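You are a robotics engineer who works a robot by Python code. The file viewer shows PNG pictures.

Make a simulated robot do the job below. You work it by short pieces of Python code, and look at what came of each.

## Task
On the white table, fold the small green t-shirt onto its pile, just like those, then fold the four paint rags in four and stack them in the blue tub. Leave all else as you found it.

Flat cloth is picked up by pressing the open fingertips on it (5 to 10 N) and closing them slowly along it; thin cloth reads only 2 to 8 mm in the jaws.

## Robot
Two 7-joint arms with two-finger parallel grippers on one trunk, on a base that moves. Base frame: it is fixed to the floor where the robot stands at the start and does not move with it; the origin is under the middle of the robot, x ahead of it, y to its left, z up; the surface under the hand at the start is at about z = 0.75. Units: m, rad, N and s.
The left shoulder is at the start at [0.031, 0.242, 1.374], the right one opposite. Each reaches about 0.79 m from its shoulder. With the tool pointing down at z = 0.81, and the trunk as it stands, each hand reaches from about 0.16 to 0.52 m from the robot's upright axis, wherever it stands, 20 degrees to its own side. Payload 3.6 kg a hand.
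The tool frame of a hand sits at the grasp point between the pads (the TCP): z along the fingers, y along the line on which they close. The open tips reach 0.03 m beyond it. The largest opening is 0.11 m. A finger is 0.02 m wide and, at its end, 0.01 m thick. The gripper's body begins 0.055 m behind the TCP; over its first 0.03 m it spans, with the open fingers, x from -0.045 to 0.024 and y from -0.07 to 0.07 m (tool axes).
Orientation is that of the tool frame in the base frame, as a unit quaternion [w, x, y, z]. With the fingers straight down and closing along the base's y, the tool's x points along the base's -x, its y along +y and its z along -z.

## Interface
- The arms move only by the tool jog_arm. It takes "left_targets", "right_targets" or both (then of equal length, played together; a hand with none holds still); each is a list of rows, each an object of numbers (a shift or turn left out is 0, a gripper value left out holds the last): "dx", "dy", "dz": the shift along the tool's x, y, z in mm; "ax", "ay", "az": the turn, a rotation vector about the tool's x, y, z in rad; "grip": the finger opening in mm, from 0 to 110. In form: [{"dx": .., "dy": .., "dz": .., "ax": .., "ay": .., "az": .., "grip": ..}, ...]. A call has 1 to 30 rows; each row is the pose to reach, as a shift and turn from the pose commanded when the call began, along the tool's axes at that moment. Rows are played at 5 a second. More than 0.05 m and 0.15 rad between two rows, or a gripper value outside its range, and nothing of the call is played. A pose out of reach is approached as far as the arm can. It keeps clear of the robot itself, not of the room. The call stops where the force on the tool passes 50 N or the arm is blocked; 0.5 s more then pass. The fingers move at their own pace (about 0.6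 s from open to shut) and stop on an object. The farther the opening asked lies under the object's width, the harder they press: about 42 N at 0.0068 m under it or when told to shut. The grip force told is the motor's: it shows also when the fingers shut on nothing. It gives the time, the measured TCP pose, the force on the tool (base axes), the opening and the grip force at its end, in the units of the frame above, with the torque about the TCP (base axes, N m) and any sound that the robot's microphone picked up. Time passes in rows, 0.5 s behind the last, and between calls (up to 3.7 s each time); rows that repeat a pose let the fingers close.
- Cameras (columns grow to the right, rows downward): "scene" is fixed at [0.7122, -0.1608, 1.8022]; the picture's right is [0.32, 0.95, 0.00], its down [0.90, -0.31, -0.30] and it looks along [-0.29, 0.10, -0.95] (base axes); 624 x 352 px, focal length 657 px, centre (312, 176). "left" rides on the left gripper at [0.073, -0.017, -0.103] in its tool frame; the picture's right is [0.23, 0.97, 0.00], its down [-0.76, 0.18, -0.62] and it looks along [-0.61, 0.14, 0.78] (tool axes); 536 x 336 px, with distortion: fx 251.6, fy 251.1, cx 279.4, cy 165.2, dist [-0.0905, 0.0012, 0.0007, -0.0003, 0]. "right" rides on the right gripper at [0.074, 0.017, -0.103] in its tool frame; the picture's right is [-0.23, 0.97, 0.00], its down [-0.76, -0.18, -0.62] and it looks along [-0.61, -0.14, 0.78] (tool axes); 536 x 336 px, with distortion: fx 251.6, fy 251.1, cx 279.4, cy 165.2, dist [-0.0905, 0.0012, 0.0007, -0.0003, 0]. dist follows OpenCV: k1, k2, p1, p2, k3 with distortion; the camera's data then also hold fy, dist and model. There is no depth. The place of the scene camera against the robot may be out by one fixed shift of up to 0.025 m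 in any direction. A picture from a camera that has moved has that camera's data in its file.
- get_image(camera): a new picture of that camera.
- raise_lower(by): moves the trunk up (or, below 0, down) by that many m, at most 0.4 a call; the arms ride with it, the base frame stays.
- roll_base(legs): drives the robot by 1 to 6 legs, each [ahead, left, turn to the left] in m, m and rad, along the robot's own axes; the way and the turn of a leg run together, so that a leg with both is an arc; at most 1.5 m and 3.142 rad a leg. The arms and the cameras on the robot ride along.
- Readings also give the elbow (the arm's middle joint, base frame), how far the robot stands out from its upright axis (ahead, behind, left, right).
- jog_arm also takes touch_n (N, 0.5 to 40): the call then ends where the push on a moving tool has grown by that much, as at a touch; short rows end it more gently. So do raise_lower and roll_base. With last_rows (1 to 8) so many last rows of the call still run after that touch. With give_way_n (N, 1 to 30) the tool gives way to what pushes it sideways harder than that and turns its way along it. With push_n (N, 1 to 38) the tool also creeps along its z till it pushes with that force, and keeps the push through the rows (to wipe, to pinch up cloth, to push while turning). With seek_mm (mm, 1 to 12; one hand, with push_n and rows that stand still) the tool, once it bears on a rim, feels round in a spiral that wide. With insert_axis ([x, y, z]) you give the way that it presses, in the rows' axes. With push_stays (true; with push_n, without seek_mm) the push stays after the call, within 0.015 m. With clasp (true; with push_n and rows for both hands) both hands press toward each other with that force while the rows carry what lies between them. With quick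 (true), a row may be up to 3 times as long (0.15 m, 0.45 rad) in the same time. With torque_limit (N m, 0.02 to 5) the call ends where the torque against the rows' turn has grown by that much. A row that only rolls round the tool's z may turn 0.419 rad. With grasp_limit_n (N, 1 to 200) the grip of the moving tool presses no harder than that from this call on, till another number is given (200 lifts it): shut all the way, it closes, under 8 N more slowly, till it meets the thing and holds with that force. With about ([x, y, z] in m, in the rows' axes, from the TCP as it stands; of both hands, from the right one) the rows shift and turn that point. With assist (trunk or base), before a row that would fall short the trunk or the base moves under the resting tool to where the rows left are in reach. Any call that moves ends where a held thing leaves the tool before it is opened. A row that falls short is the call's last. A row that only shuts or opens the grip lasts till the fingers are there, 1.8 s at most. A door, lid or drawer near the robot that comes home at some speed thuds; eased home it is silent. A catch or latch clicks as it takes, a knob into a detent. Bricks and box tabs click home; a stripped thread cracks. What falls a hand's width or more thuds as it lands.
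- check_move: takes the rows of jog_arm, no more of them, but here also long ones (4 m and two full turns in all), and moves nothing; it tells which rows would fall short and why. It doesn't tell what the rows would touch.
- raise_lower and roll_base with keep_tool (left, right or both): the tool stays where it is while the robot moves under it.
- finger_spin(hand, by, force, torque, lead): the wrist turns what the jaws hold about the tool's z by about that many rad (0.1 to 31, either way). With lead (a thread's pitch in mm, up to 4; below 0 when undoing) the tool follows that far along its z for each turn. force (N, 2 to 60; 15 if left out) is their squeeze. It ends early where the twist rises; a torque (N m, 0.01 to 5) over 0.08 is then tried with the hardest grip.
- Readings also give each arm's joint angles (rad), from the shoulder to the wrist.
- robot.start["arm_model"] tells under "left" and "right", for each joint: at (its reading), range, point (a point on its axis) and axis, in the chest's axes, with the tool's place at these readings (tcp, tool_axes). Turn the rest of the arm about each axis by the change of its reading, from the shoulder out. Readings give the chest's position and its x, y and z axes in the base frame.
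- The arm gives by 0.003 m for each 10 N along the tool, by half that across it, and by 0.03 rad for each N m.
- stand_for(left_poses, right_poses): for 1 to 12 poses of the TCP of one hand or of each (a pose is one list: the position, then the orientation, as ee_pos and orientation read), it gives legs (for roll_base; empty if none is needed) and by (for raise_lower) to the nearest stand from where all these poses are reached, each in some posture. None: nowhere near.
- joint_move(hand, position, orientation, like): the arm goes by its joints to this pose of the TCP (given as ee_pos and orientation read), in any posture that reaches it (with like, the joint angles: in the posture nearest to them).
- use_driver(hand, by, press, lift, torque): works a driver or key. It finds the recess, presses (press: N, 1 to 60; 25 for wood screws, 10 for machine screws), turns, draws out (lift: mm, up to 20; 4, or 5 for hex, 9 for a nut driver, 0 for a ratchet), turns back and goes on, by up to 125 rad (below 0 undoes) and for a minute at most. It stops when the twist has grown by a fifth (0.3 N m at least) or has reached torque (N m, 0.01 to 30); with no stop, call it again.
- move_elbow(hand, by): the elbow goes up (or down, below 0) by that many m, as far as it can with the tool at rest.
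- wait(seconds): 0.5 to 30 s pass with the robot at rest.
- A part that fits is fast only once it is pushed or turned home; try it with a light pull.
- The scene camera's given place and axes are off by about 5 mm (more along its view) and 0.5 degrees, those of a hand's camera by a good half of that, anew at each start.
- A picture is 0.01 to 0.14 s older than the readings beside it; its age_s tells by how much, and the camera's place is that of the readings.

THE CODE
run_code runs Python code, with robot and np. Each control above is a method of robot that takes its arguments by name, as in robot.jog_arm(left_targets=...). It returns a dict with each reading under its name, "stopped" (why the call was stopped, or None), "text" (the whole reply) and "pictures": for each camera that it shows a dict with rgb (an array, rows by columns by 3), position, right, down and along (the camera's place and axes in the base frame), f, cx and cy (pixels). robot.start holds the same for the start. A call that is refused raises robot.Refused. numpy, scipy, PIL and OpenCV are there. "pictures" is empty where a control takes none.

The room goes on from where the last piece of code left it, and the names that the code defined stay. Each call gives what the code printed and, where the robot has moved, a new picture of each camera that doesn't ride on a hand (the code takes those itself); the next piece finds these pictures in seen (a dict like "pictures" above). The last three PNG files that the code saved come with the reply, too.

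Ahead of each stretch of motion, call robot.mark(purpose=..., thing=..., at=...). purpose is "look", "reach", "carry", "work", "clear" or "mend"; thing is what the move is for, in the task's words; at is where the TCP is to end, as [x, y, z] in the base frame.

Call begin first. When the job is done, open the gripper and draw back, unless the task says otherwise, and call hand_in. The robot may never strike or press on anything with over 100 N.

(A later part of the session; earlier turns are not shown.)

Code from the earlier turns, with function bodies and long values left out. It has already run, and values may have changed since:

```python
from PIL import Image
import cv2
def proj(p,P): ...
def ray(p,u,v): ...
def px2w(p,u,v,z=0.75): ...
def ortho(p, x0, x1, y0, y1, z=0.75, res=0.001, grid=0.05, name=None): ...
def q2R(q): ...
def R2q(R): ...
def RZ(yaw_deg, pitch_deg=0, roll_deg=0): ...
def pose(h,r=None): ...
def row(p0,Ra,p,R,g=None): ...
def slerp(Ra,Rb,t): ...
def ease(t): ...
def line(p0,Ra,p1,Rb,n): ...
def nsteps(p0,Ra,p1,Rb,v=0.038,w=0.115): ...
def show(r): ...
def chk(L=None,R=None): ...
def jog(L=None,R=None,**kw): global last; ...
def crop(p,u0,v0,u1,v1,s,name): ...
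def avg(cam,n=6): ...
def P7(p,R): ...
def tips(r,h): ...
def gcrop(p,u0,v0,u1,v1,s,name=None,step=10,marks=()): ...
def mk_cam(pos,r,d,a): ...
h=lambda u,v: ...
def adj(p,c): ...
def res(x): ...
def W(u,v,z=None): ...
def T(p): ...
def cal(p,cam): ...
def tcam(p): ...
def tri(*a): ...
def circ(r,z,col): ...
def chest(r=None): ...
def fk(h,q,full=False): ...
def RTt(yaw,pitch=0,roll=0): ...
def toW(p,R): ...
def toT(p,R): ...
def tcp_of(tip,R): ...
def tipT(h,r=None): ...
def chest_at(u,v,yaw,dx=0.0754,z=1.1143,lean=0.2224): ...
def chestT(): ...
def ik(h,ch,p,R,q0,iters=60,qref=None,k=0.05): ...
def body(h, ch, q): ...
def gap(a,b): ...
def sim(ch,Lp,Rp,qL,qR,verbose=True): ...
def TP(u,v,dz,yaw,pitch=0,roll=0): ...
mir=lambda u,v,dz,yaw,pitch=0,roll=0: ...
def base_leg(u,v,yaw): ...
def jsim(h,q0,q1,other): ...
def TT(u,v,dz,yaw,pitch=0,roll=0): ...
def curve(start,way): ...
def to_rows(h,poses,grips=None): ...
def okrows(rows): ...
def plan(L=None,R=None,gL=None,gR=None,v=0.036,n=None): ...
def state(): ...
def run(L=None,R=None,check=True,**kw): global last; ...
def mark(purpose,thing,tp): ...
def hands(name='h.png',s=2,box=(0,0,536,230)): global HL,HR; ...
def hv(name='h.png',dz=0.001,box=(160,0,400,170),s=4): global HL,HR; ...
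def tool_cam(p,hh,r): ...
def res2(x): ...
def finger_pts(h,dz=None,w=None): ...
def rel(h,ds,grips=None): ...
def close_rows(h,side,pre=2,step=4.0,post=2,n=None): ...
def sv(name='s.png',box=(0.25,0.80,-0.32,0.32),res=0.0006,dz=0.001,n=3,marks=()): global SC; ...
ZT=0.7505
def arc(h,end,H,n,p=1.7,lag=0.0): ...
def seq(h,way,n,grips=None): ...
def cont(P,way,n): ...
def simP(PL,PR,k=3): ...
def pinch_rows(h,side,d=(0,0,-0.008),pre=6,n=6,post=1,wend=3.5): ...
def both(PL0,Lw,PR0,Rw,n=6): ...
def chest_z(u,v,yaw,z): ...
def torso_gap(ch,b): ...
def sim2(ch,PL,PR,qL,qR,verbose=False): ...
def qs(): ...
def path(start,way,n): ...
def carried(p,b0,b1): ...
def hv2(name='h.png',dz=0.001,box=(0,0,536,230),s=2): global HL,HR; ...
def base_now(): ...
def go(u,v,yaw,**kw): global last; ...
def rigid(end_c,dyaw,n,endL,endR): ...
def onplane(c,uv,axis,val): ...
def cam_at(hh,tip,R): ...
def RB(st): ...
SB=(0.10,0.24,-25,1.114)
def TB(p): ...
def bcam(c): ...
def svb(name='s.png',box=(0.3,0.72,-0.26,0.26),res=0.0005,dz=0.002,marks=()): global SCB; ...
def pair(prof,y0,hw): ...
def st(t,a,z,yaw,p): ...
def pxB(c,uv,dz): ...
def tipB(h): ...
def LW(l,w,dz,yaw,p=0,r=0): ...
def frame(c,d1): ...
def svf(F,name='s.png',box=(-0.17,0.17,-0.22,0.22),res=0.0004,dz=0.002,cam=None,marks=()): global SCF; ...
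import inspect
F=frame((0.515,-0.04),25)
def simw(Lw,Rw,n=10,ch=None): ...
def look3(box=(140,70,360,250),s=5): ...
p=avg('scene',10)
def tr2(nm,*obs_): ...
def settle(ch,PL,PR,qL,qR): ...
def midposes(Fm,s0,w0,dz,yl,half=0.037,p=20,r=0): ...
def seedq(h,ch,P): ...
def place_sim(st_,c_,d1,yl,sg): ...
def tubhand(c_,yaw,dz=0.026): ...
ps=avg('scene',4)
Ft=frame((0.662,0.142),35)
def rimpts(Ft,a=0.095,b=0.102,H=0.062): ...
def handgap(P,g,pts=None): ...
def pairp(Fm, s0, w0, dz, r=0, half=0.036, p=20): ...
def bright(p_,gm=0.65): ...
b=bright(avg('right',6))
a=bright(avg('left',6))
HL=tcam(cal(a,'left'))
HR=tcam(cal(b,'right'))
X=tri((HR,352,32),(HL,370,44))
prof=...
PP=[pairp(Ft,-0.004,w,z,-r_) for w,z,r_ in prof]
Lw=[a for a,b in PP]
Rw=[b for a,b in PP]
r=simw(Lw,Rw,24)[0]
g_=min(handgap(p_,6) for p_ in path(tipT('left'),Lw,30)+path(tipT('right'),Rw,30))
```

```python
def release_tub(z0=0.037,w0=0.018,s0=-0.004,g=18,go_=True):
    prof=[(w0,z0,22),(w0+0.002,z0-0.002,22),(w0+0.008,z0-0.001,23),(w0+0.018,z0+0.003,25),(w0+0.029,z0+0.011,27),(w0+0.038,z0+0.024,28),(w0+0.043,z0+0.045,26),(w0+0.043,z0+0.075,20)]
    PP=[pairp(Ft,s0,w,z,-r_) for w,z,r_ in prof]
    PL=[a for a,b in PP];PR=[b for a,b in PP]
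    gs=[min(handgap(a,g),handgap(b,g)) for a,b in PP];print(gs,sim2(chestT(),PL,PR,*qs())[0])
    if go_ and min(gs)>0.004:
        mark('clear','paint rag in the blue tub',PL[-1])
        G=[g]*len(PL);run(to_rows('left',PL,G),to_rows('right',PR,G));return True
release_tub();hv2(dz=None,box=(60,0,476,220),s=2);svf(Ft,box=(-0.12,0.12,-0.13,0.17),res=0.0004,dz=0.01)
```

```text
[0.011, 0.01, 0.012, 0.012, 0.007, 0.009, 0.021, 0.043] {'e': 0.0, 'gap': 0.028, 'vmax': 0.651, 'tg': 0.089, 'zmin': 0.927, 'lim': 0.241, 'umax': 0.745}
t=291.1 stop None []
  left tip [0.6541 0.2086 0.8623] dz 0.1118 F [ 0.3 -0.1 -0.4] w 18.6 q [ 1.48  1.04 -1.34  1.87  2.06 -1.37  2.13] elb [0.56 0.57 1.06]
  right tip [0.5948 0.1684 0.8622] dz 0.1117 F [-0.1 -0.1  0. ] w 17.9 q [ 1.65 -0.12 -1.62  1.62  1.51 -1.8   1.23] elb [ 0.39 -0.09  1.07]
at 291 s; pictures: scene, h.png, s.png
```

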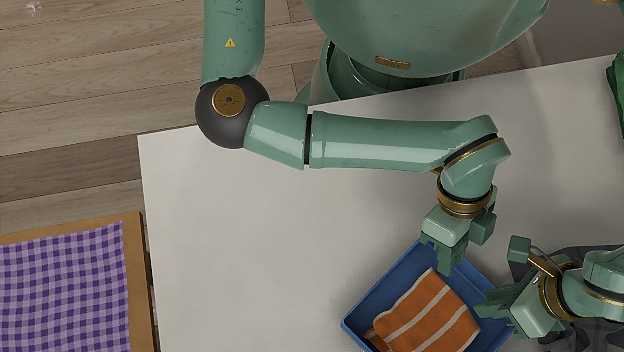

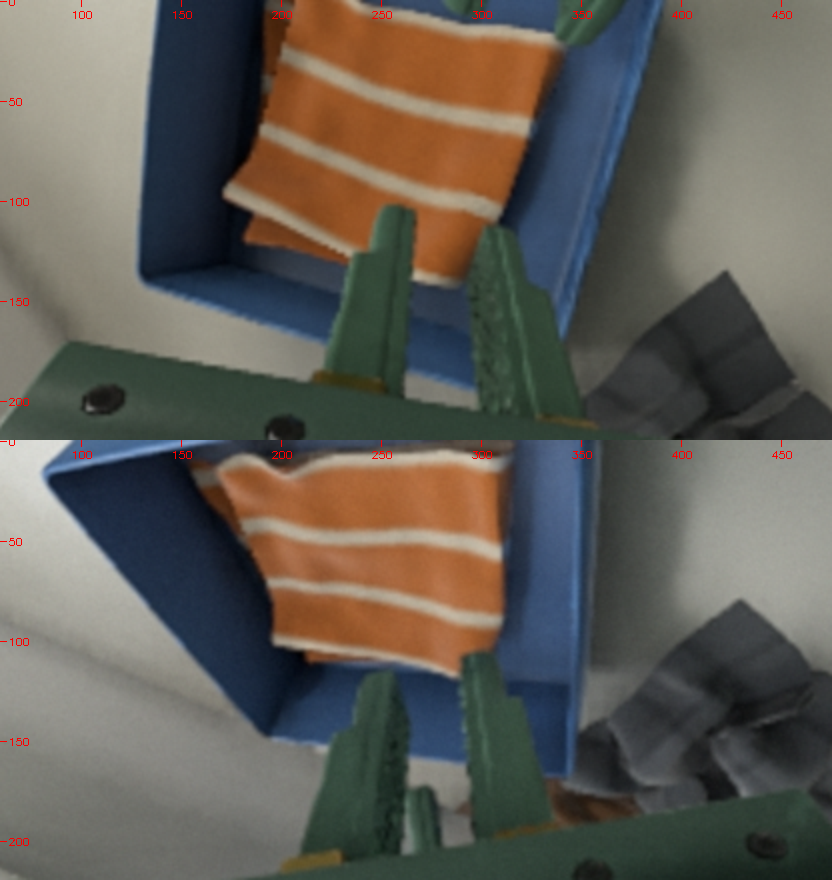

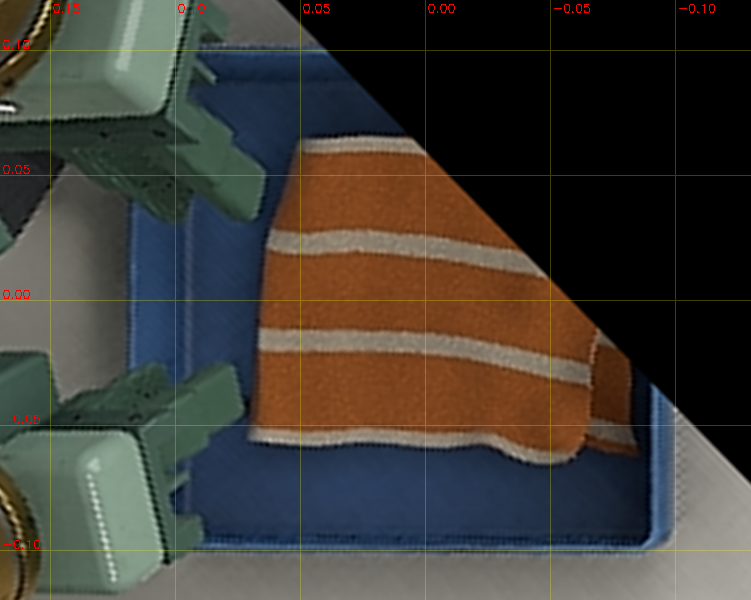

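```python
b=bright(avg('right',6));a=bright(avg('left',6))
Hq=tcam(cal(b,'right'));Hl=tcam(cal(a,'left'))
Image.fromarray(np.hstack([gcrop(b,340,50,536,220,3,step=25),gcrop(a,340,100,536,270,3,step=25)])).save('b.png')
Sq=bright(ps,0.5);Sq=tcam(cal(Sq,'scene'))
Sp=tcam(cal(bright(p,0.5),'scene'))
Image.fromarray(ortho(Sp,0.54,0.80,0.25,0.53,z=ZT+0.004,res=0.0003,grid=0.05)).save('s.png')
```

```text
at 291 s; pictures: b.png, s.png
```

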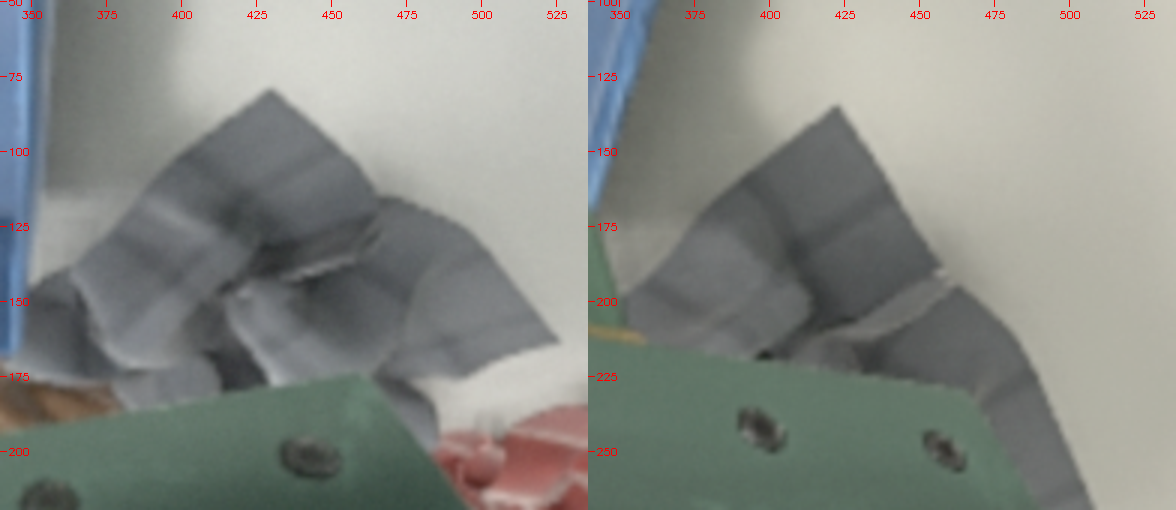

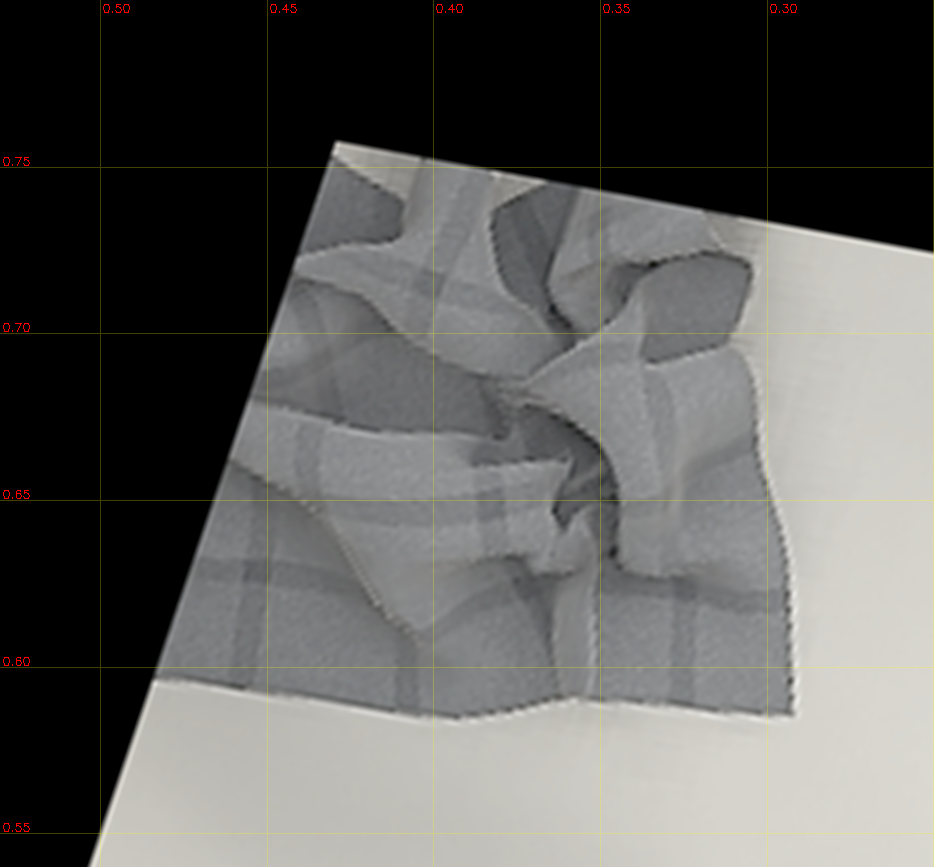

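```python
print(px2w(Hq,526,164,ZT+0.002).round(4),px2w(Hq,430,80,ZT+0.002).round(4),px2w(Hl,423,135,ZT+0.002).round(4),px2w(Hq,495,175,ZT+0.002).round(4))
def dpin(c_,diag,d=0.031,dz=0.016,p=15,r=0):
    a_=np.radians(diag);return TT(c_[0]+d*np.cos(a_),c_[1]+d*np.sin(a_),dz,diag,p,r)
for pl,pr in((15,25),(5,20),(15,30)):
    hl=dpin((0.598,0.50),-42,p=pl);hr=dpin((0.586,0.292),46,0.033,p=pr)
    Lw=[TT(0.65,0.33,0.13,0,0),(hl[0]+[0,-0.01,0.05],hl[1]),hl];Rw=[TT(0.585,0.24,0.12,42,25),(hr[0]+[0,0,0.04],hr[1]),hr]
    PL=path(tipT('left'),Lw,14);PR=path(tipT('right'),Rw,14)
    r=sim2(chestT(),PL,PR,*qs());print(pl,pr,r[0],r[1].round(1),r[2].round(1),min(handgap(p_,38) for p_ in PL+PR))
    L2=[TT(0.57,0.45,0.12,-35,10),TT(0.50,0.32,0.28,-25,10),F(-0.10,0.11,0.29,-35,8)];R2=[TT(0.56,0.26,0.12,45,25),TT(0.50,0.11,0.28,50,20),F(-0.10,-0.10,0.29,35,8)]
    r2=sim2(chestT(),path(hl,L2,14),path(hr,R2,14),r[1],r[2]);print('   ',r2[0])
```

```text
[0.5965 0.4691 0.7525] [0.5832 0.2849 0.7525] [0.5841 0.2953 0.7525] [0.6366 0.471  0.7525]
15 25 {'e': 0.014, 'gap': 0.032, 'vmax': 0.772, 'tg': 0.048, 'zmin': 0.912, 'lim': 0.0, 'umax': 0.728} [ 1.3  1.7 -1.6  2.2  1.5 -1.   0.5] [ 1.3 -0.4 -1.6  1.   1.4 -1.3  0.6] 0.012
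    {'e': 0.025, 'gap': 0.086, 'vmax': 0.775, 'tg': 0.018, 'zmin': 0.946, 'lim': 0.0, 'umax': 0.642}
5 20 {'e': 0.061, 'gap': 0.031, 'vmax': 0.759, 'tg': 0.049, 'zmin': 0.909, 'lim': 0.0, 'umax': 0.726} [ 1.3  1.6 -1.6  2.1  1.7 -1.3  0.6] [ 1.4 -0.4 -1.6  0.9  1.5 -1.4  0.6] 0.021
    {'e': 0.025, 'gap': 0.086, 'vmax': 0.775, 'tg': 0.018, 'zmin': 0.953, 'lim': 0.0, 'umax': 0.648}
15 30 {'e': 0.0, 'gap': 0.032, 'vmax': 0.772, 'tg': 0.056, 'zmin': 0.907, 'lim': 0.045, 'umax': 0.728} [ 1.3  1.7 -1.6  2.2  1.5 -1.   0.5] [ 1.3 -0.4 -1.6  1.1  1.3 -1.2  0.7] 0.004
    {'e': 0.025, 'gap': 0.086, 'vmax': 0.775, 'tg': 0.018, 'zmin': 0.946, 'lim': 0.0, 'umax': 0.642}
at 291 s; pictures: none, as the robot has not moved
```

```python
import itertools,time
def job(chh,PL,PR):
    r=sim2(chh,PL,PR,seedq('left',chh,PL[0]),seedq('right',chh,PR[0]))[0];return r
def okj(r): return r['e']<0.002 and r['vmax']<0.735 and r['lim']>0.1 and r['tg']>0.02 and r['zmin']>0.84
def J_pick(chh,cl,cr,pl=12,pr=22):
    hl=dpin(cl,-42,p=pl,dz=0);hr=dpin(cr,46,0.033,p=pr,dz=0)
    up=lambda h_,d:(h_[0]+d,h_[1])
    return job(chh,[hl,up(hl,[-0.03,-0.03,0.12])],[hr,up(hr,[-0.03,-0.03,0.12])])
def J_fold(chh,Fm):
    prof=[(-0.10,0.285),(-0.07,0.2),(0.05,0.118),(-0.044,0.01)]
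    return job(chh,[Fm(s,0.11,z,-38,10) for s,z in prof],[Fm(s,-0.11,z,38,10) for s,z in prof])
def J_mid(chh,Fm):
    PP=[pairp(Fm,0,0,z) for z in(0,0.17)];return job(chh,[a for a,b in PP],[b for a,b in PP])
def J_tub(chh):
    PP=[pairp(Ft,0,w,z,-r_) for w,z,r_ in[(-0.135,0.15,24),(-0.04,0.063,22),(0.018,0.037,22),(0.06,0.08,26)]];return job(chh,[a for a,b in PP],[b for a,b in PP])
t0=time.time()
for st_ in itertools.product((0.02,0.07,0.11),(0.12,0.18,0.24),(-15,-5,5,15)):
    chh=chest_z(*st_,1.114)
    rs=[J_pick(chh,(0.598,0.482),(0.586,0.292)),J_fold(chh,F),J_mid(chh,F),J_tub(chh)]
    print(st_,[('OK' if okj(r) else '--')+' e%.3f v%.2f l%.2f t%.2f'%(r['e'],r['vmax'],r['lim'],r['tg']) for r in rs])
print(time.time()-t0)
```

```text
(0.02, 0.12, -15) ['-- e0.869 v0.67 l0.00 t0.05', 'OK e0.000 v0.44 l0.31 t0.05', 'OK e0.000 v0.39 l0.38 t0.12', '-- e0.031 v0.55 l0.00 t0.05']
(0.02, 0.12, -5) ['-- e0.103 v0.67 l0.00 t0.05', 'OK e0.000 v0.42 l0.29 t0.05', '-- e0.098 v0.41 l0.00 t0.05', '-- e0.801 v0.41 l0.00 t0.06']
(0.02, 0.12, 5) ['OK e0.000 v0.66 l0.16 t0.08', 'OK e0.000 v0.43 l0.24 t0.05', '-- e0.139 v0.43 l0.00 t0.05', '-- e0.966 v0.43 l0.00 t0.07']
(0.02, 0.12, 15) ['OK e0.000 v0.64 l0.50 t0.13', '-- e0.000 v0.44 l0.07 t0.04', '-- e0.238 v0.44 l0.00 t0.05', '-- e0.176 v0.44 l0.00 t0.05']
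(0.02, 0.18, -15) ['-- e0.122 v0.71 l0.00 t0.05', 'OK e0.000 v0.45 l0.30 t0.07', 'OK e0.001 v0.45 l0.10 t0.07', '-- e0.651 v0.45 l0.00 t0.06']
(0.02, 0.18, -5) ['-- e0.000 v0.71 l0.07 t0.06', 'OK e0.000 v0.47 l0.24 t0.07', '-- e0.131 v0.47 l0.00 t0.05', '-- e0.812 v0.47 l0.00 t0.07']
(0.02, 0.18, 5) ['OK e0.000 v0.70 l0.41 t0.11', '-- e0.000 v0.49 l0.05 t0.07', '-- e0.237 v0.49 l0.00 t0.05', '-- e1.004 v0.49 l0.00 t0.06']
(0.02, 0.18, 15) ['OK e0.000 v0.67 l0.70 t0.15', '-- e0.071 v0.50 l0.00 t0.05', '-- e0.302 v0.50 l0.00 t0.05', '-- e0.226 v0.50 l0.00 t0.05']
(0.02, 0.24, -15) ['-- e0.040 v0.75 l0.00 t0.05', 'OK e0.000 v0.51 l0.25 t0.10', '-- e0.072 v0.51 l0.00 t0.05', '-- e0.070 v0.59 l0.07 t0.10']
(0.02, 0.24, -5) ['-- e0.000 v0.74 l0.31 t0.10', '-- e0.000 v0.53 l0.04 t0.07', '-- e0.172 v0.53 l0.00 t0.05', '-- e0.796 v0.53 l0.00 t0.07']
(0.02, 0.24, 5) ['OK e0.000 v0.73 l0.60 t0.14', '-- e0.086 v0.55 l0.00 t0.05', '-- e0.282 v0.55 l0.00 t0.05', '-- e0.174 v0.55 l0.00 t0.05']
(0.02, 0.24, 15) ['OK e0.000 v0.70 l0.60 t0.14', '-- e0.182 v0.56 l0.00 t0.05', '-- e0.349 v0.56 l0.00 t0.05', '-- e0.284 v0.56 l0.00 t0.05']
(0.07, 0.12, -15) ['-- e0.167 v0.69 l0.00 t0.05', '-- e0.000 v0.43 l0.29 t0.01', 'OK e0.000 v0.39 l0.29 t0.14', '-- e0.000 v0.59 l0.04 t0.06']
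(0.07, 0.12, -5) ['-- e0.040 v0.69 l0.00 t0.05', '-- e0.000 v0.44 l0.25 t0.01', 'OK e0.000 v0.41 l0.12 t0.09', '-- e0.576 v0.41 l0.00 t0.06']
(0.07, 0.12, 5) ['OK e0.000 v0.69 l0.26 t0.09', '-- e0.000 v0.43 l0.15 t0.00', '-- e0.158 v0.43 l0.00 t0.05', '-- e0.787 v0.43 l0.00 t0.06']
(0.07, 0.12, 15) ['OK e0.000 v0.67 l0.54 t0.13', '-- e0.000 v0.44 l0.07 t0.00', '-- e0.255 v0.44 l0.00 t0.05', '-- e0.194 v0.44 l0.00 t0.05']
(0.07, 0.18, -15) ['-- e0.072 v0.73 l0.00 t0.05', 'OK e0.000 v0.45 l0.27 t0.03', 'OK e0.000 v0.45 l0.28 t0.10', 'OK e0.000 v0.61 l0.23 t0.09']
(0.07, 0.18, -5) ['OK e0.000 v0.73 l0.20 t0.08', 'OK e0.000 v0.47 l0.20 t0.03', '-- e0.119 v0.47 l0.00 t0.05', '-- e0.778 v0.47 l0.00 t0.06']
(0.07, 0.18, 5) ['OK e0.000 v0.72 l0.47 t0.12', '-- e0.000 v0.49 l0.04 t0.03', '-- e0.366 v0.49 l0.00 t0.05', '-- e0.391 v0.49 l0.00 t0.05']
(0.07, 0.18, 15) ['OK e0.000 v0.70 l0.60 t0.16', '-- e0.060 v0.50 l0.00 t0.04', '-- e0.343 v0.50 l0.00 t0.05', '-- e0.198 v0.50 l0.00 t0.05']
(0.07, 0.24, -15) ['-- e0.000 v0.77 l0.13 t0.07', 'OK e0.000 v0.51 l0.20 t0.06', '-- e0.126 v0.51 l0.00 t0.05', '-- e0.610 v0.51 l0.00 t0.06']
(0.07, 0.24, -5) ['-- e0.000 v0.76 l0.40 t0.11', '-- e0.000 v0.53 l0.01 t0.06', '-- e0.146 v0.53 l0.00 t0.05', '-- e0.066 v0.60 l0.01 t0.06']
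(0.07, 0.24, 5) ['-- e0.000 v0.75 l0.64 t0.15', '-- e0.083 v0.55 l0.00 t0.05', '-- e0.289 v0.55 l0.00 t0.05', '-- e0.145 v0.58 l0.00 t0.05']
(0.07, 0.24, 15) ['OK e0.000 v0.73 l0.45 t0.16', '-- e0.157 v0.56 l0.00 t0.04', '-- e0.410 v0.56 l0.00 t0.05', '-- e0.260 v0.56 l0.00 t0.05']
(0.11, 0.12, -15) ['-- e0.149 v0.70 l0.00 t0.05', '-- e0.000 v0.41 l0.27 t-0.03', 'OK e0.000 v0.39 l0.14 t0.11', '-- e0.000 v0.61 l0.07 t0.06']
(0.11, 0.12, -5) ['-- e0.000 v0.71 l0.03 t0.05', '-- e0.000 v0.43 l0.21 t-0.02', '-- e0.009 v0.41 l0.00 t0.10', 'OK e0.000 v0.60 l0.28 t0.10']
(0.11, 0.12, 5) ['OK e0.000 v0.70 l0.30 t0.10', '-- e0.000 v0.43 l0.04 t-0.03', '-- e0.076 v0.43 l0.00 t0.05', '-- e0.763 v0.43 l0.00 t0.06']
(0.11, 0.12, 15) ['OK e0.000 v0.69 l0.55 t0.13', '-- e0.000 v0.44 l0.04 t-0.03', '-- e0.206 v0.44 l0.00 t0.05', '-- e0.352 v0.44 l0.00 t0.05']
(0.11, 0.18, -15) ['-- e0.003 v0.74 l0.00 t0.05', '-- e0.000 v0.45 l0.24 t0.00', 'OK e0.000 v0.45 l0.13 t0.11', 'OK e0.000 v0.63 l0.26 t0.09']
(0.11, 0.18, -5) ['-- e0.000 v0.75 l0.25 t0.09', '-- e0.000 v0.47 l0.17 t-0.00', '-- e0.014 v0.47 l0.00 t0.06', '-- e0.553 v0.47 l0.00 t0.06']
(0.11, 0.18, 5) ['-- e0.000 v0.74 l0.50 t0.13', '-- e0.000 v0.49 l0.02 t-0.01', '-- e0.202 v0.49 l0.00 t0.05', '-- e0.444 v0.49 l0.00 t0.05']
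(0.11, 0.18, 15) ['OK e0.000 v0.73 l0.47 t0.15', '-- e0.063 v0.50 l0.00 t0.02', '-- e0.308 v0.50 l0.00 t0.05', '-- e0.360 v0.50 l0.00 t0.05']
(0.11, 0.24, -15) ['-- e0.000 v0.78 l0.20 t0.08', 'OK e0.000 v0.51 l0.15 t0.03', 'OK e0.000 v0.51 l0.12 t0.07', 'OK e0.000 v0.64 l0.44 t0.12']
(0.11, 0.24, -5) ['-- e0.000 v0.78 l0.34 t0.12', '-- e0.010 v0.53 l0.00 t0.03', '-- e0.255 v0.53 l0.00 t0.05', '-- e0.777 v0.53 l0.00 t0.06']
(0.11, 0.24, 5) ['-- e0.000 v0.77 l0.50 t0.15', '-- e0.086 v0.55 l0.00 t0.04', '-- e0.622 v0.55 l0.00 t0.05', '-- e0.443 v0.55 l0.00 t0.05']
(0.11, 0.24, 15) ['-- e0.000 v0.75 l0.32 t0.15', '-- e0.154 v0.56 l0.00 t0.04', '-- e0.555 v0.56 l0.00 t0.05', '-- e0.716 v0.56 l0.00 t0.05']
12.784839153289795
at 291 s; pictures: none, as the robot has not moved
```

```python
S2=(0.065,0.175,3);S3=(0.075,0.19,-20)
chh=chest_z(*S3,1.114);print([('OK' if okj(r) else '--',r) for r in(J_fold(chh,F),J_mid(chh,F),J_tub(chh))])
chh=chest_z(*S2,1.114);print(J_pick(chh,(0.598,0.482),(0.586,0.292),15,20))
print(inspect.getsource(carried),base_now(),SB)
hl=dpin((0.598,0.482),-42,p=15,dz=0.10);hr=dpin((0.586,0.292),46,0.032,p=20,dz=0.10)
b0=base_now()
pl=carried(hl,S2,b0);pr=carried(hr,S2,b0);print(pl[0],pr[0])
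PL=path(tipT('left'),[pl],10);PR=path(tipT('right'),[pr],10)
r=sim2(chestT(),PL,PR,*qs());print(r[0],min(handgap(p_,38) for p_ in PL+PR))
for f_ in(0.25,0.5,0.75,1):
    st_=np.array(b0)*(1-f_)+np.array(S2)*f_;c_=chest_z(*st_,1.114);B_=body('left',c_,r[1]);print(f_,(B_[0][:,1]+B_[1]).max().round(3))
```

```text
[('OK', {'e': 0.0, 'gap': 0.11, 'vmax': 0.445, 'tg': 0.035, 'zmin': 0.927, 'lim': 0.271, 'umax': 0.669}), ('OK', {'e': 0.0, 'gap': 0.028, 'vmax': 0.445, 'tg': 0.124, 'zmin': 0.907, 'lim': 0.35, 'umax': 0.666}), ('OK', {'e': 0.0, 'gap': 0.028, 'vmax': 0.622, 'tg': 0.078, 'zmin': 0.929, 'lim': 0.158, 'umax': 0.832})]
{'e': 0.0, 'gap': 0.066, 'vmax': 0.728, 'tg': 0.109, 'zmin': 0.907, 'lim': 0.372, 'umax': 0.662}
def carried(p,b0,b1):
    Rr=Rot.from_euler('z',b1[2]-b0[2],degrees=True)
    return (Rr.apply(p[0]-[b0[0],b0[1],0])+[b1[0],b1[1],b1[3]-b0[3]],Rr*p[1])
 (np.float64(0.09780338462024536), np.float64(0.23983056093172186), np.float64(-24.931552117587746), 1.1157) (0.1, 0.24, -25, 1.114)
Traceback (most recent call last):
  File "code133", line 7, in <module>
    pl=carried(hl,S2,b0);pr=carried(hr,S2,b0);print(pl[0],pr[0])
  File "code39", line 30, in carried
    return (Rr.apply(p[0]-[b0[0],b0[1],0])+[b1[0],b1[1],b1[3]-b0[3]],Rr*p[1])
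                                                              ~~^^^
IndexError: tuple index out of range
at 291 s; pictures: none, as the robot has not moved
```

```python
b0=base_now();S2=(0.065,0.175,3,b0[3]);S3=(0.075,0.19,-20,b0[3])
pl=carried(hl,S2,b0);pr=carried(hr,S2,b0);print(pl[0],pr[0])
PL=path(tipT('left'),[pl],10);PR=path(tipT('right'),[pr],10)
r=sim2(chestT(),PL,PR,*qs());print(r[0],min(handgap(p_,38) for p_ in PL+PR))
for f_ in(0.25,0.5,0.75,1):
    st_=np.array(b0)*(1-f_)+np.array(S2)*f_;c_=chest_z(*st_);B_=body('left',c_,r[1]);print(f_,(B_[0][:,1]+B_[1]).max().round(3))
L,R=plan([pl],[pr],gL=38,gR=38,v=0.035);print(len(L),chk(L,R))
```

```text
[0.72315431 0.23228372 0.8505    ] [0.64333765 0.10908091 0.8505    ]
{'e': 0.0, 'gap': 0.034, 'vmax': 0.627, 'tg': 0.101, 'zmin': 0.983, 'lim': 0.296, 'umax': 0.786} 0.032
0.25 0.642
0.5 0.675
0.75 0.702
1 0.722
16 every row is in reach
at 291 s; pictures: scene
```

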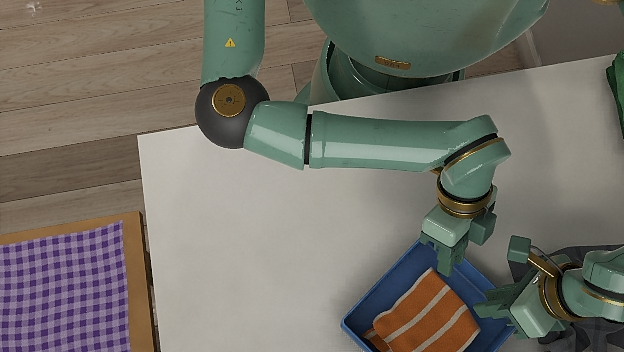

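```python
mark('reach','gray paint rag',hl)
run(L,R)
go(*S2[:3])
sv(box=(0.45,0.78,0.1,0.55),res=0.0004,dz=0.004);hv2(dz=0.002,box=(60,0,476,200),s=2)
```

```text
t=295.5 stop None []
  left tip [0.7222 0.2333 0.8508] dz 0.1003 F [ 0.4  0.1 -0.3] w 37.4 q [ 1.41  0.92 -1.2   1.73  1.87 -1.68  0.48] elb [0.57 0.54 1.04]
  right tip [0.6433 0.1094 0.8506] dz 0.1001 F [-0.1 -0.   0.1] w 38.1 q [ 1.56  0.01 -1.45  1.39  1.61 -1.62  1.1 ] elb [ 0.37 -0.13  1.04]
leg [-0.02  -0.071  0.487] stop None base [0.066 0.175 2.914 1.116]
  left tip [0.6192 0.4636 0.8513] dz 0.1008 F [-0.   0.3 -0.1] w 37.4 q [ 1.41  0.92 -1.2   1.73  1.87 -1.68  0.48] elb [0.34 0.66 1.04]
  right tip [0.6071 0.3167 0.8511] dz 0.1006 F [ 0.1 -0.1  0. ] w 38.1 q [ 1.56  0.01 -1.45  1.39  1.61 -1.62  1.1 ] elb [ 0.48 -0.02  1.04]
at 297 s; pictures: scene, s.png, h.png
```

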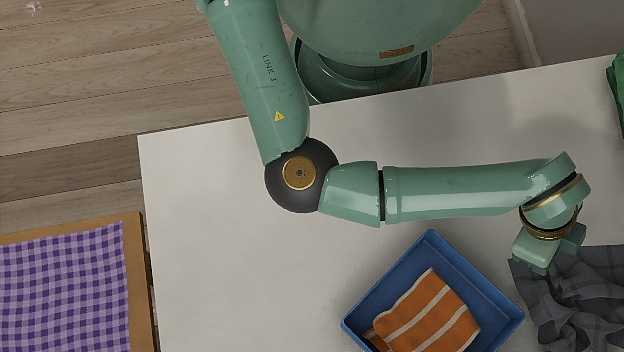

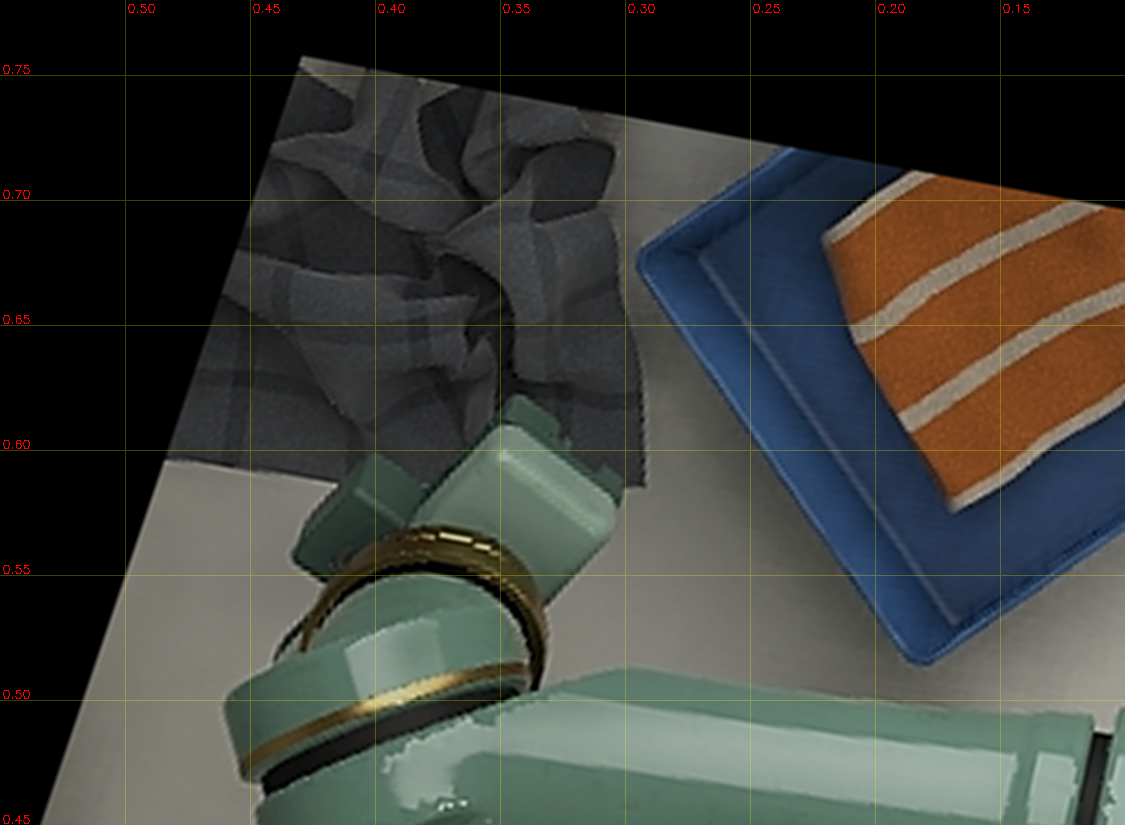

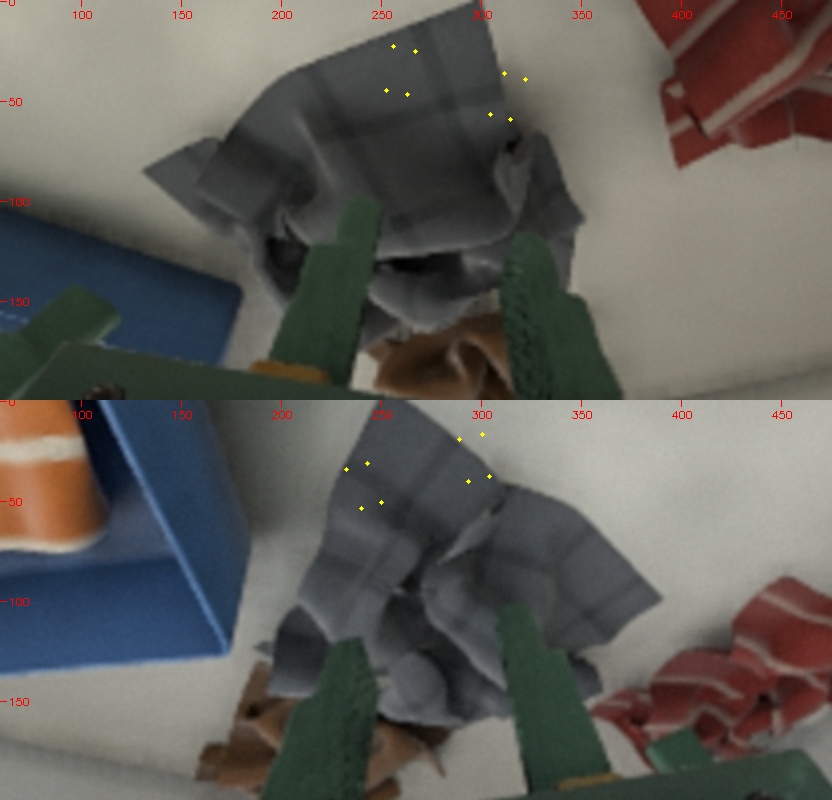

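```python
def ho(boxL,boxR,dz=0.002,res=0.0002,name='o.png',gm=0.6,marks=()):
    global HL,HR
    HL=tcam(cal(bright(avg('left',4),gm),'left'));HR=tcam(cal(bright(avg('right',4),gm),'right'));ims=[]
    for c_,bx in((HL,boxL),(HR,boxR)):
        if bx is None: continue
        im_=ortho(c_,*bx,z=ZT+dz,res=res,grid=0.02 if res<0.0003 else 0.05)
        for m in marks: cv2.drawMarker(im_,(int((bx[3]-m[1])/res),int((bx[1]-m[0])/res)),(255,0,255),cv2.MARKER_CROSS,12,1)
        ims.append(im_)
    Hh=max(i.shape[0] for i in ims);Image.fromarray(np.hstack([np.pad(i,((0,Hh-i.shape[0]),(0,4),(0,0))) for i in ims])).save(name)
ho((0.57,0.69,0.40,0.52),(0.56,0.68,0.27,0.39))
HLg,HRg=HL,HR
print(px2w(HL,298,-1,ZT+0.002),px2w(HR,390,98,ZT+0.002),px2w(HL,131,85,ZT+0.002))
```

```text
[0.59314182 0.48691242 0.7525    ] [0.59753258 0.4697724  0.7525    ] [0.5816919  0.29935081 0.7525    ]
at 297 s; pictures: o.png
```

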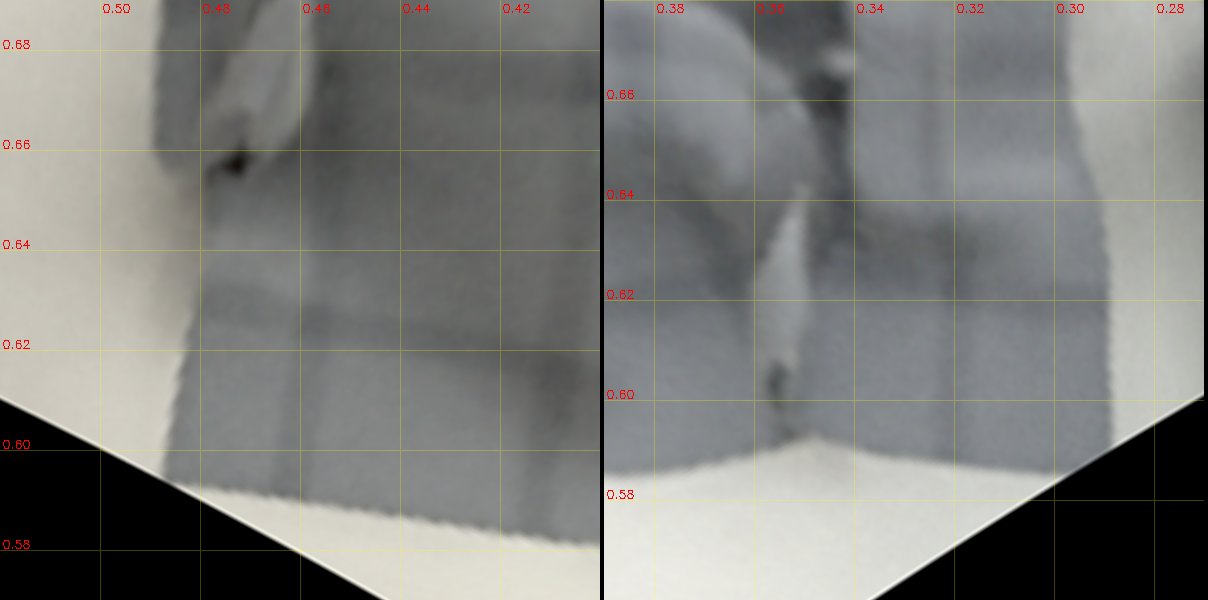

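```python
hl=dpin((0.5935,0.487),-53,0.032,p=15,dz=0.017);hr=dpin((0.584,0.288),43,0.033,p=20,dz=0.015)
print(sim2(chestT(),path(tipT('left'),[hl],4),path(tipT('right'),[hr],4),*qs())[0],handgap(hr,40))
mark('reach','gray paint rag',hl)
run(*plan([hl],[hr],gL=39,gR=39,v=0.025))
hv2('a.png',dz=0.001,box=(180,40,380,180),s=3)
run(pinch_rows('left',0,(0,0,-0.009),n=8,pre=5),pinch_rows('right',0,(0,0,-0.009),n=8,pre=5),push_n=8)
hv2(dz=None,box=(130,40,430,180),s=3)
```

```text
{'e': 0.0, 'gap': 0.069, 'vmax': 0.725, 'tg': 0.113, 'zmin': 0.922, 'lim': 0.404, 'umax': 0.663} 0.017
t=298.3 stop None []
  left tip [0.6134 0.4611 0.7671] dz 0.0166 F [ 0.5 -0.  -0.1] w 37.4 q [ 1.23  0.88 -1.19  1.63  1.74 -1.52  0.14] elb [0.33 0.66 1.  ]
  right tip [0.6082 0.3105 0.7653] dz 0.0148 F [-0.1  0.3  0. ] w 38.1 q [ 1.41  0.   -1.51  1.31  1.41 -1.47  1.06] elb [ 0.47 -0.02  1.  ]
t=303.1 stop None []
  left tip [0.6148 0.4591 0.7536] dz 0.0031 F [1.4 0.2 7.9] w 2.6 q [ 1.2   0.86 -1.19  1.61  1.7  -1.48  0.12] elb [0.33 0.65 1.  ]
  right tip [0.6098 0.3129 0.7514] dz 0.0009 F [-1.   0.3  9.4] w 1.9 q [ 1.38 -0.01 -1.52  1.27  1.37 -1.43  1.04] elb [ 0.46 -0.01  0.99]
at 303 s; pictures: scene, a.png, h.png
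```

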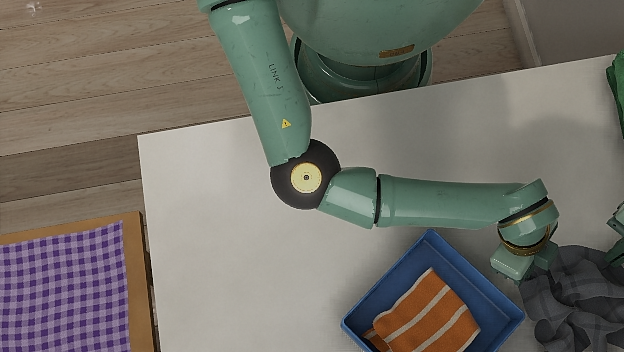

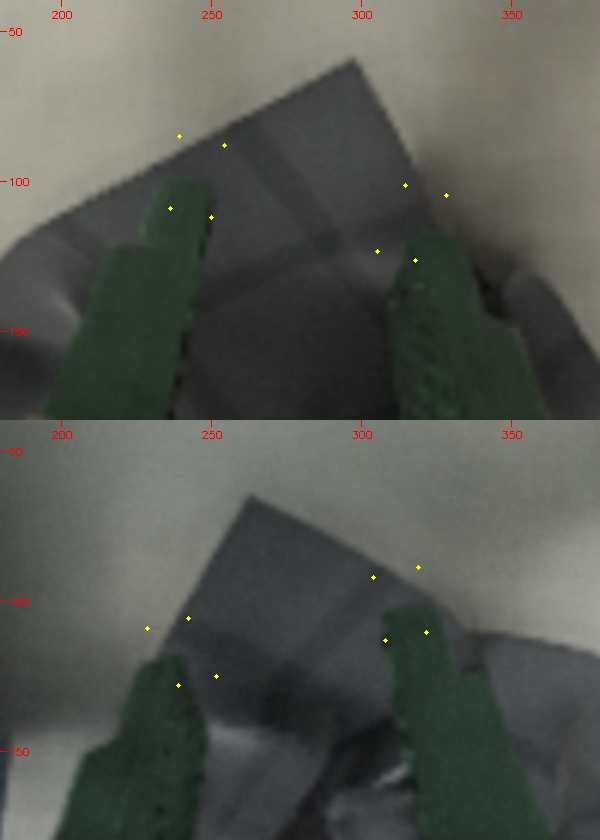

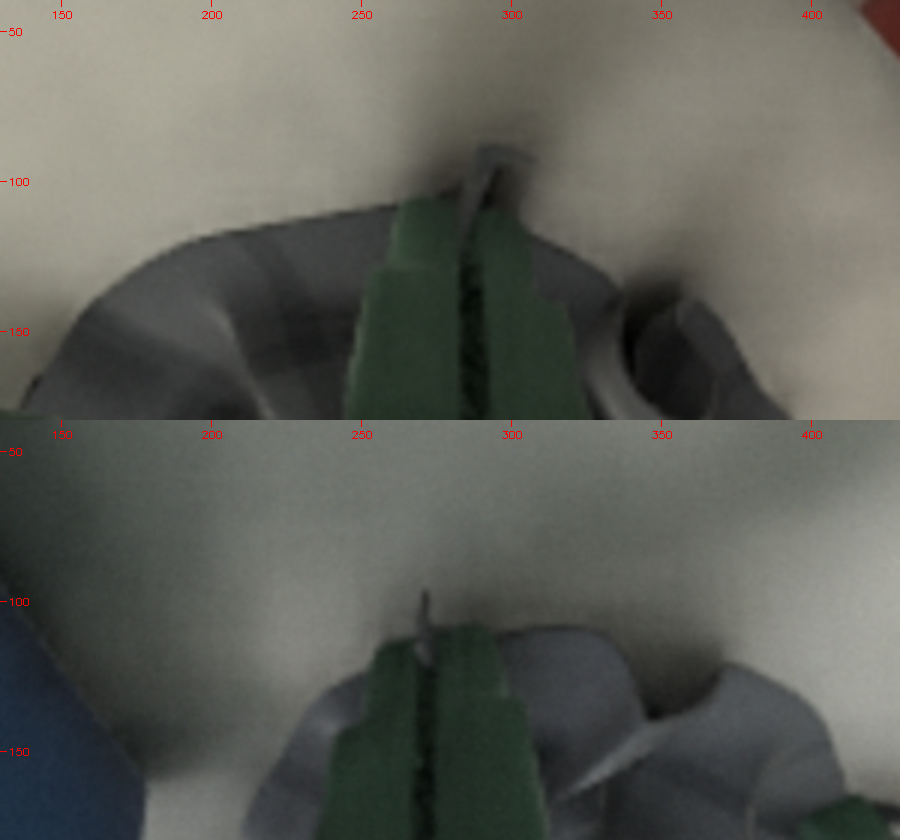

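```python
Lw=[TT(0.605,0.462,0.10,-48,14),TT(0.575,0.44,0.22,-42,14),TT(0.53,0.385,0.32,-36,14)]
Rw=[TT(0.60,0.303,0.10,42,20),TT(0.575,0.272,0.22,40,18),TT(0.535,0.21,0.32,38,14)]
r=simw(Lw,Rw,12);print(r)
if r[0]['vmax']<0.738 and r[0]['e']<0.002:
    mark('work','gray paint rag',Lw[-1])
    run(*plan(Lw,Rw,v=0.036));hv2(dz=None,box=(0,0,536,230));Image.fromarray(gcrop(bright(avg('scene',3)),380,120,624,352,4,step=25)).save('a.png')
```

```text
({'e': 0.0, 'gap': 0.073, 'vmax': 0.734, 'tg': 0.113, 'zmin': 0.926, 'lim': 0.339, 'umax': 0.663}, [0.149, 0.152, 0.155, 0.16, 0.163, 0.165, 0.167, 0.169, 0.171, 0.173, 0.174, 0.175])
t=305.6 stop None []
  left tip [0.5314 0.3848 1.0666] dz 0.3161 F [ 1.   0.9 -0.6] w 2.2 q [ 2.05  0.86 -1.32  1.98  2.52 -2.09  1.2 ] elb [0.36 0.65 1.18]
  right tip [0.5367 0.2108 1.0678] dz 0.3173 F [-0.1 -0.2 -0.2] w 1.9 q [ 2.11  0.27 -1.38  1.74  2.39 -2.    1.56] elb [ 0.47 -0.1   1.21]
at 306 s; pictures: scene, h.png, a.png
```

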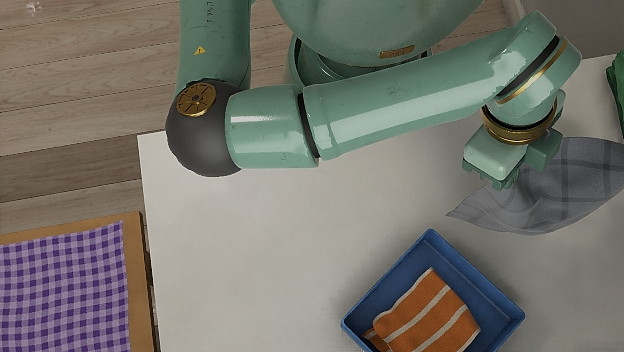

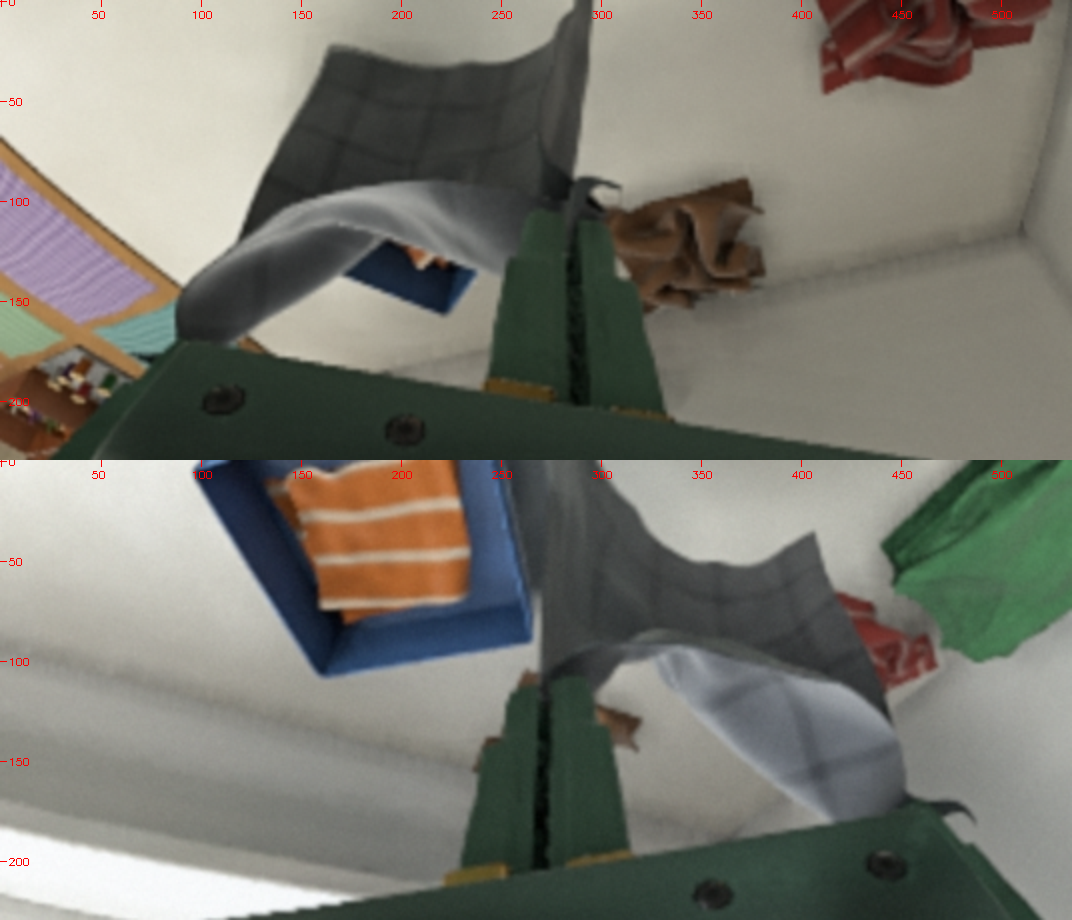

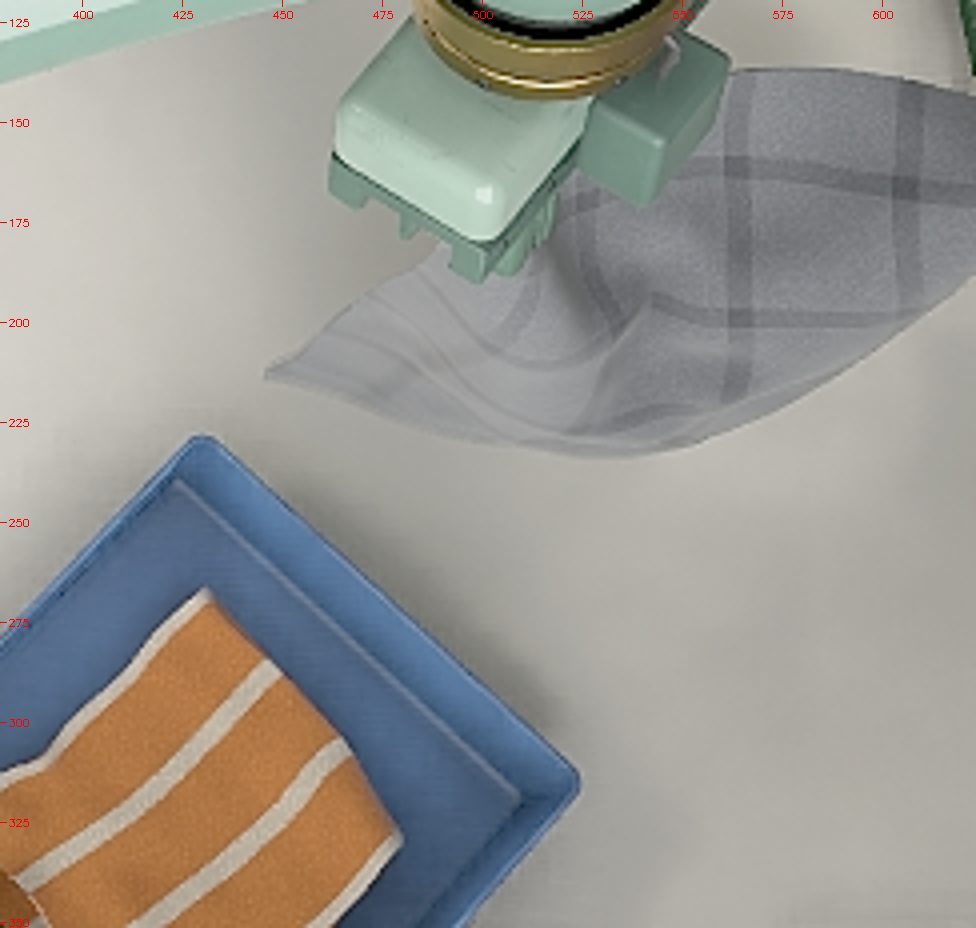

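```python
SS=tcam(cal(avg('scene',3),'scene'))
X=tr2('RB',(HL,164,23),(SS,446,213))
print('LB',[px2w(HR,406,36,ZT+z).round(3) for z in(0.06,0.08,0.1)])
a=bright(avg('left',10),0.55);HB1=tcam(cal(a,'left'))
Image.fromarray(np.hstack([ortho(HB1,0.72,0.96,0.26,0.52,z=ZT+0.004,res=0.0004,grid=0.05),ortho(HB1,0.52,0.76,0.50,0.76,z=ZT+0.004,res=0.0004,grid=0.05)])).save('o.png')
```

```text
RB F [0.0888 0.2228] dz 0.0583 T [0.501 0.199] res [0.0045 0.0045]
LB [array([0.503, 0.426, 0.81 ]), array([0.5  , 0.412, 0.83 ]), array([0.497, 0.397, 0.85 ])]
at 309 s; pictures: o.png
```

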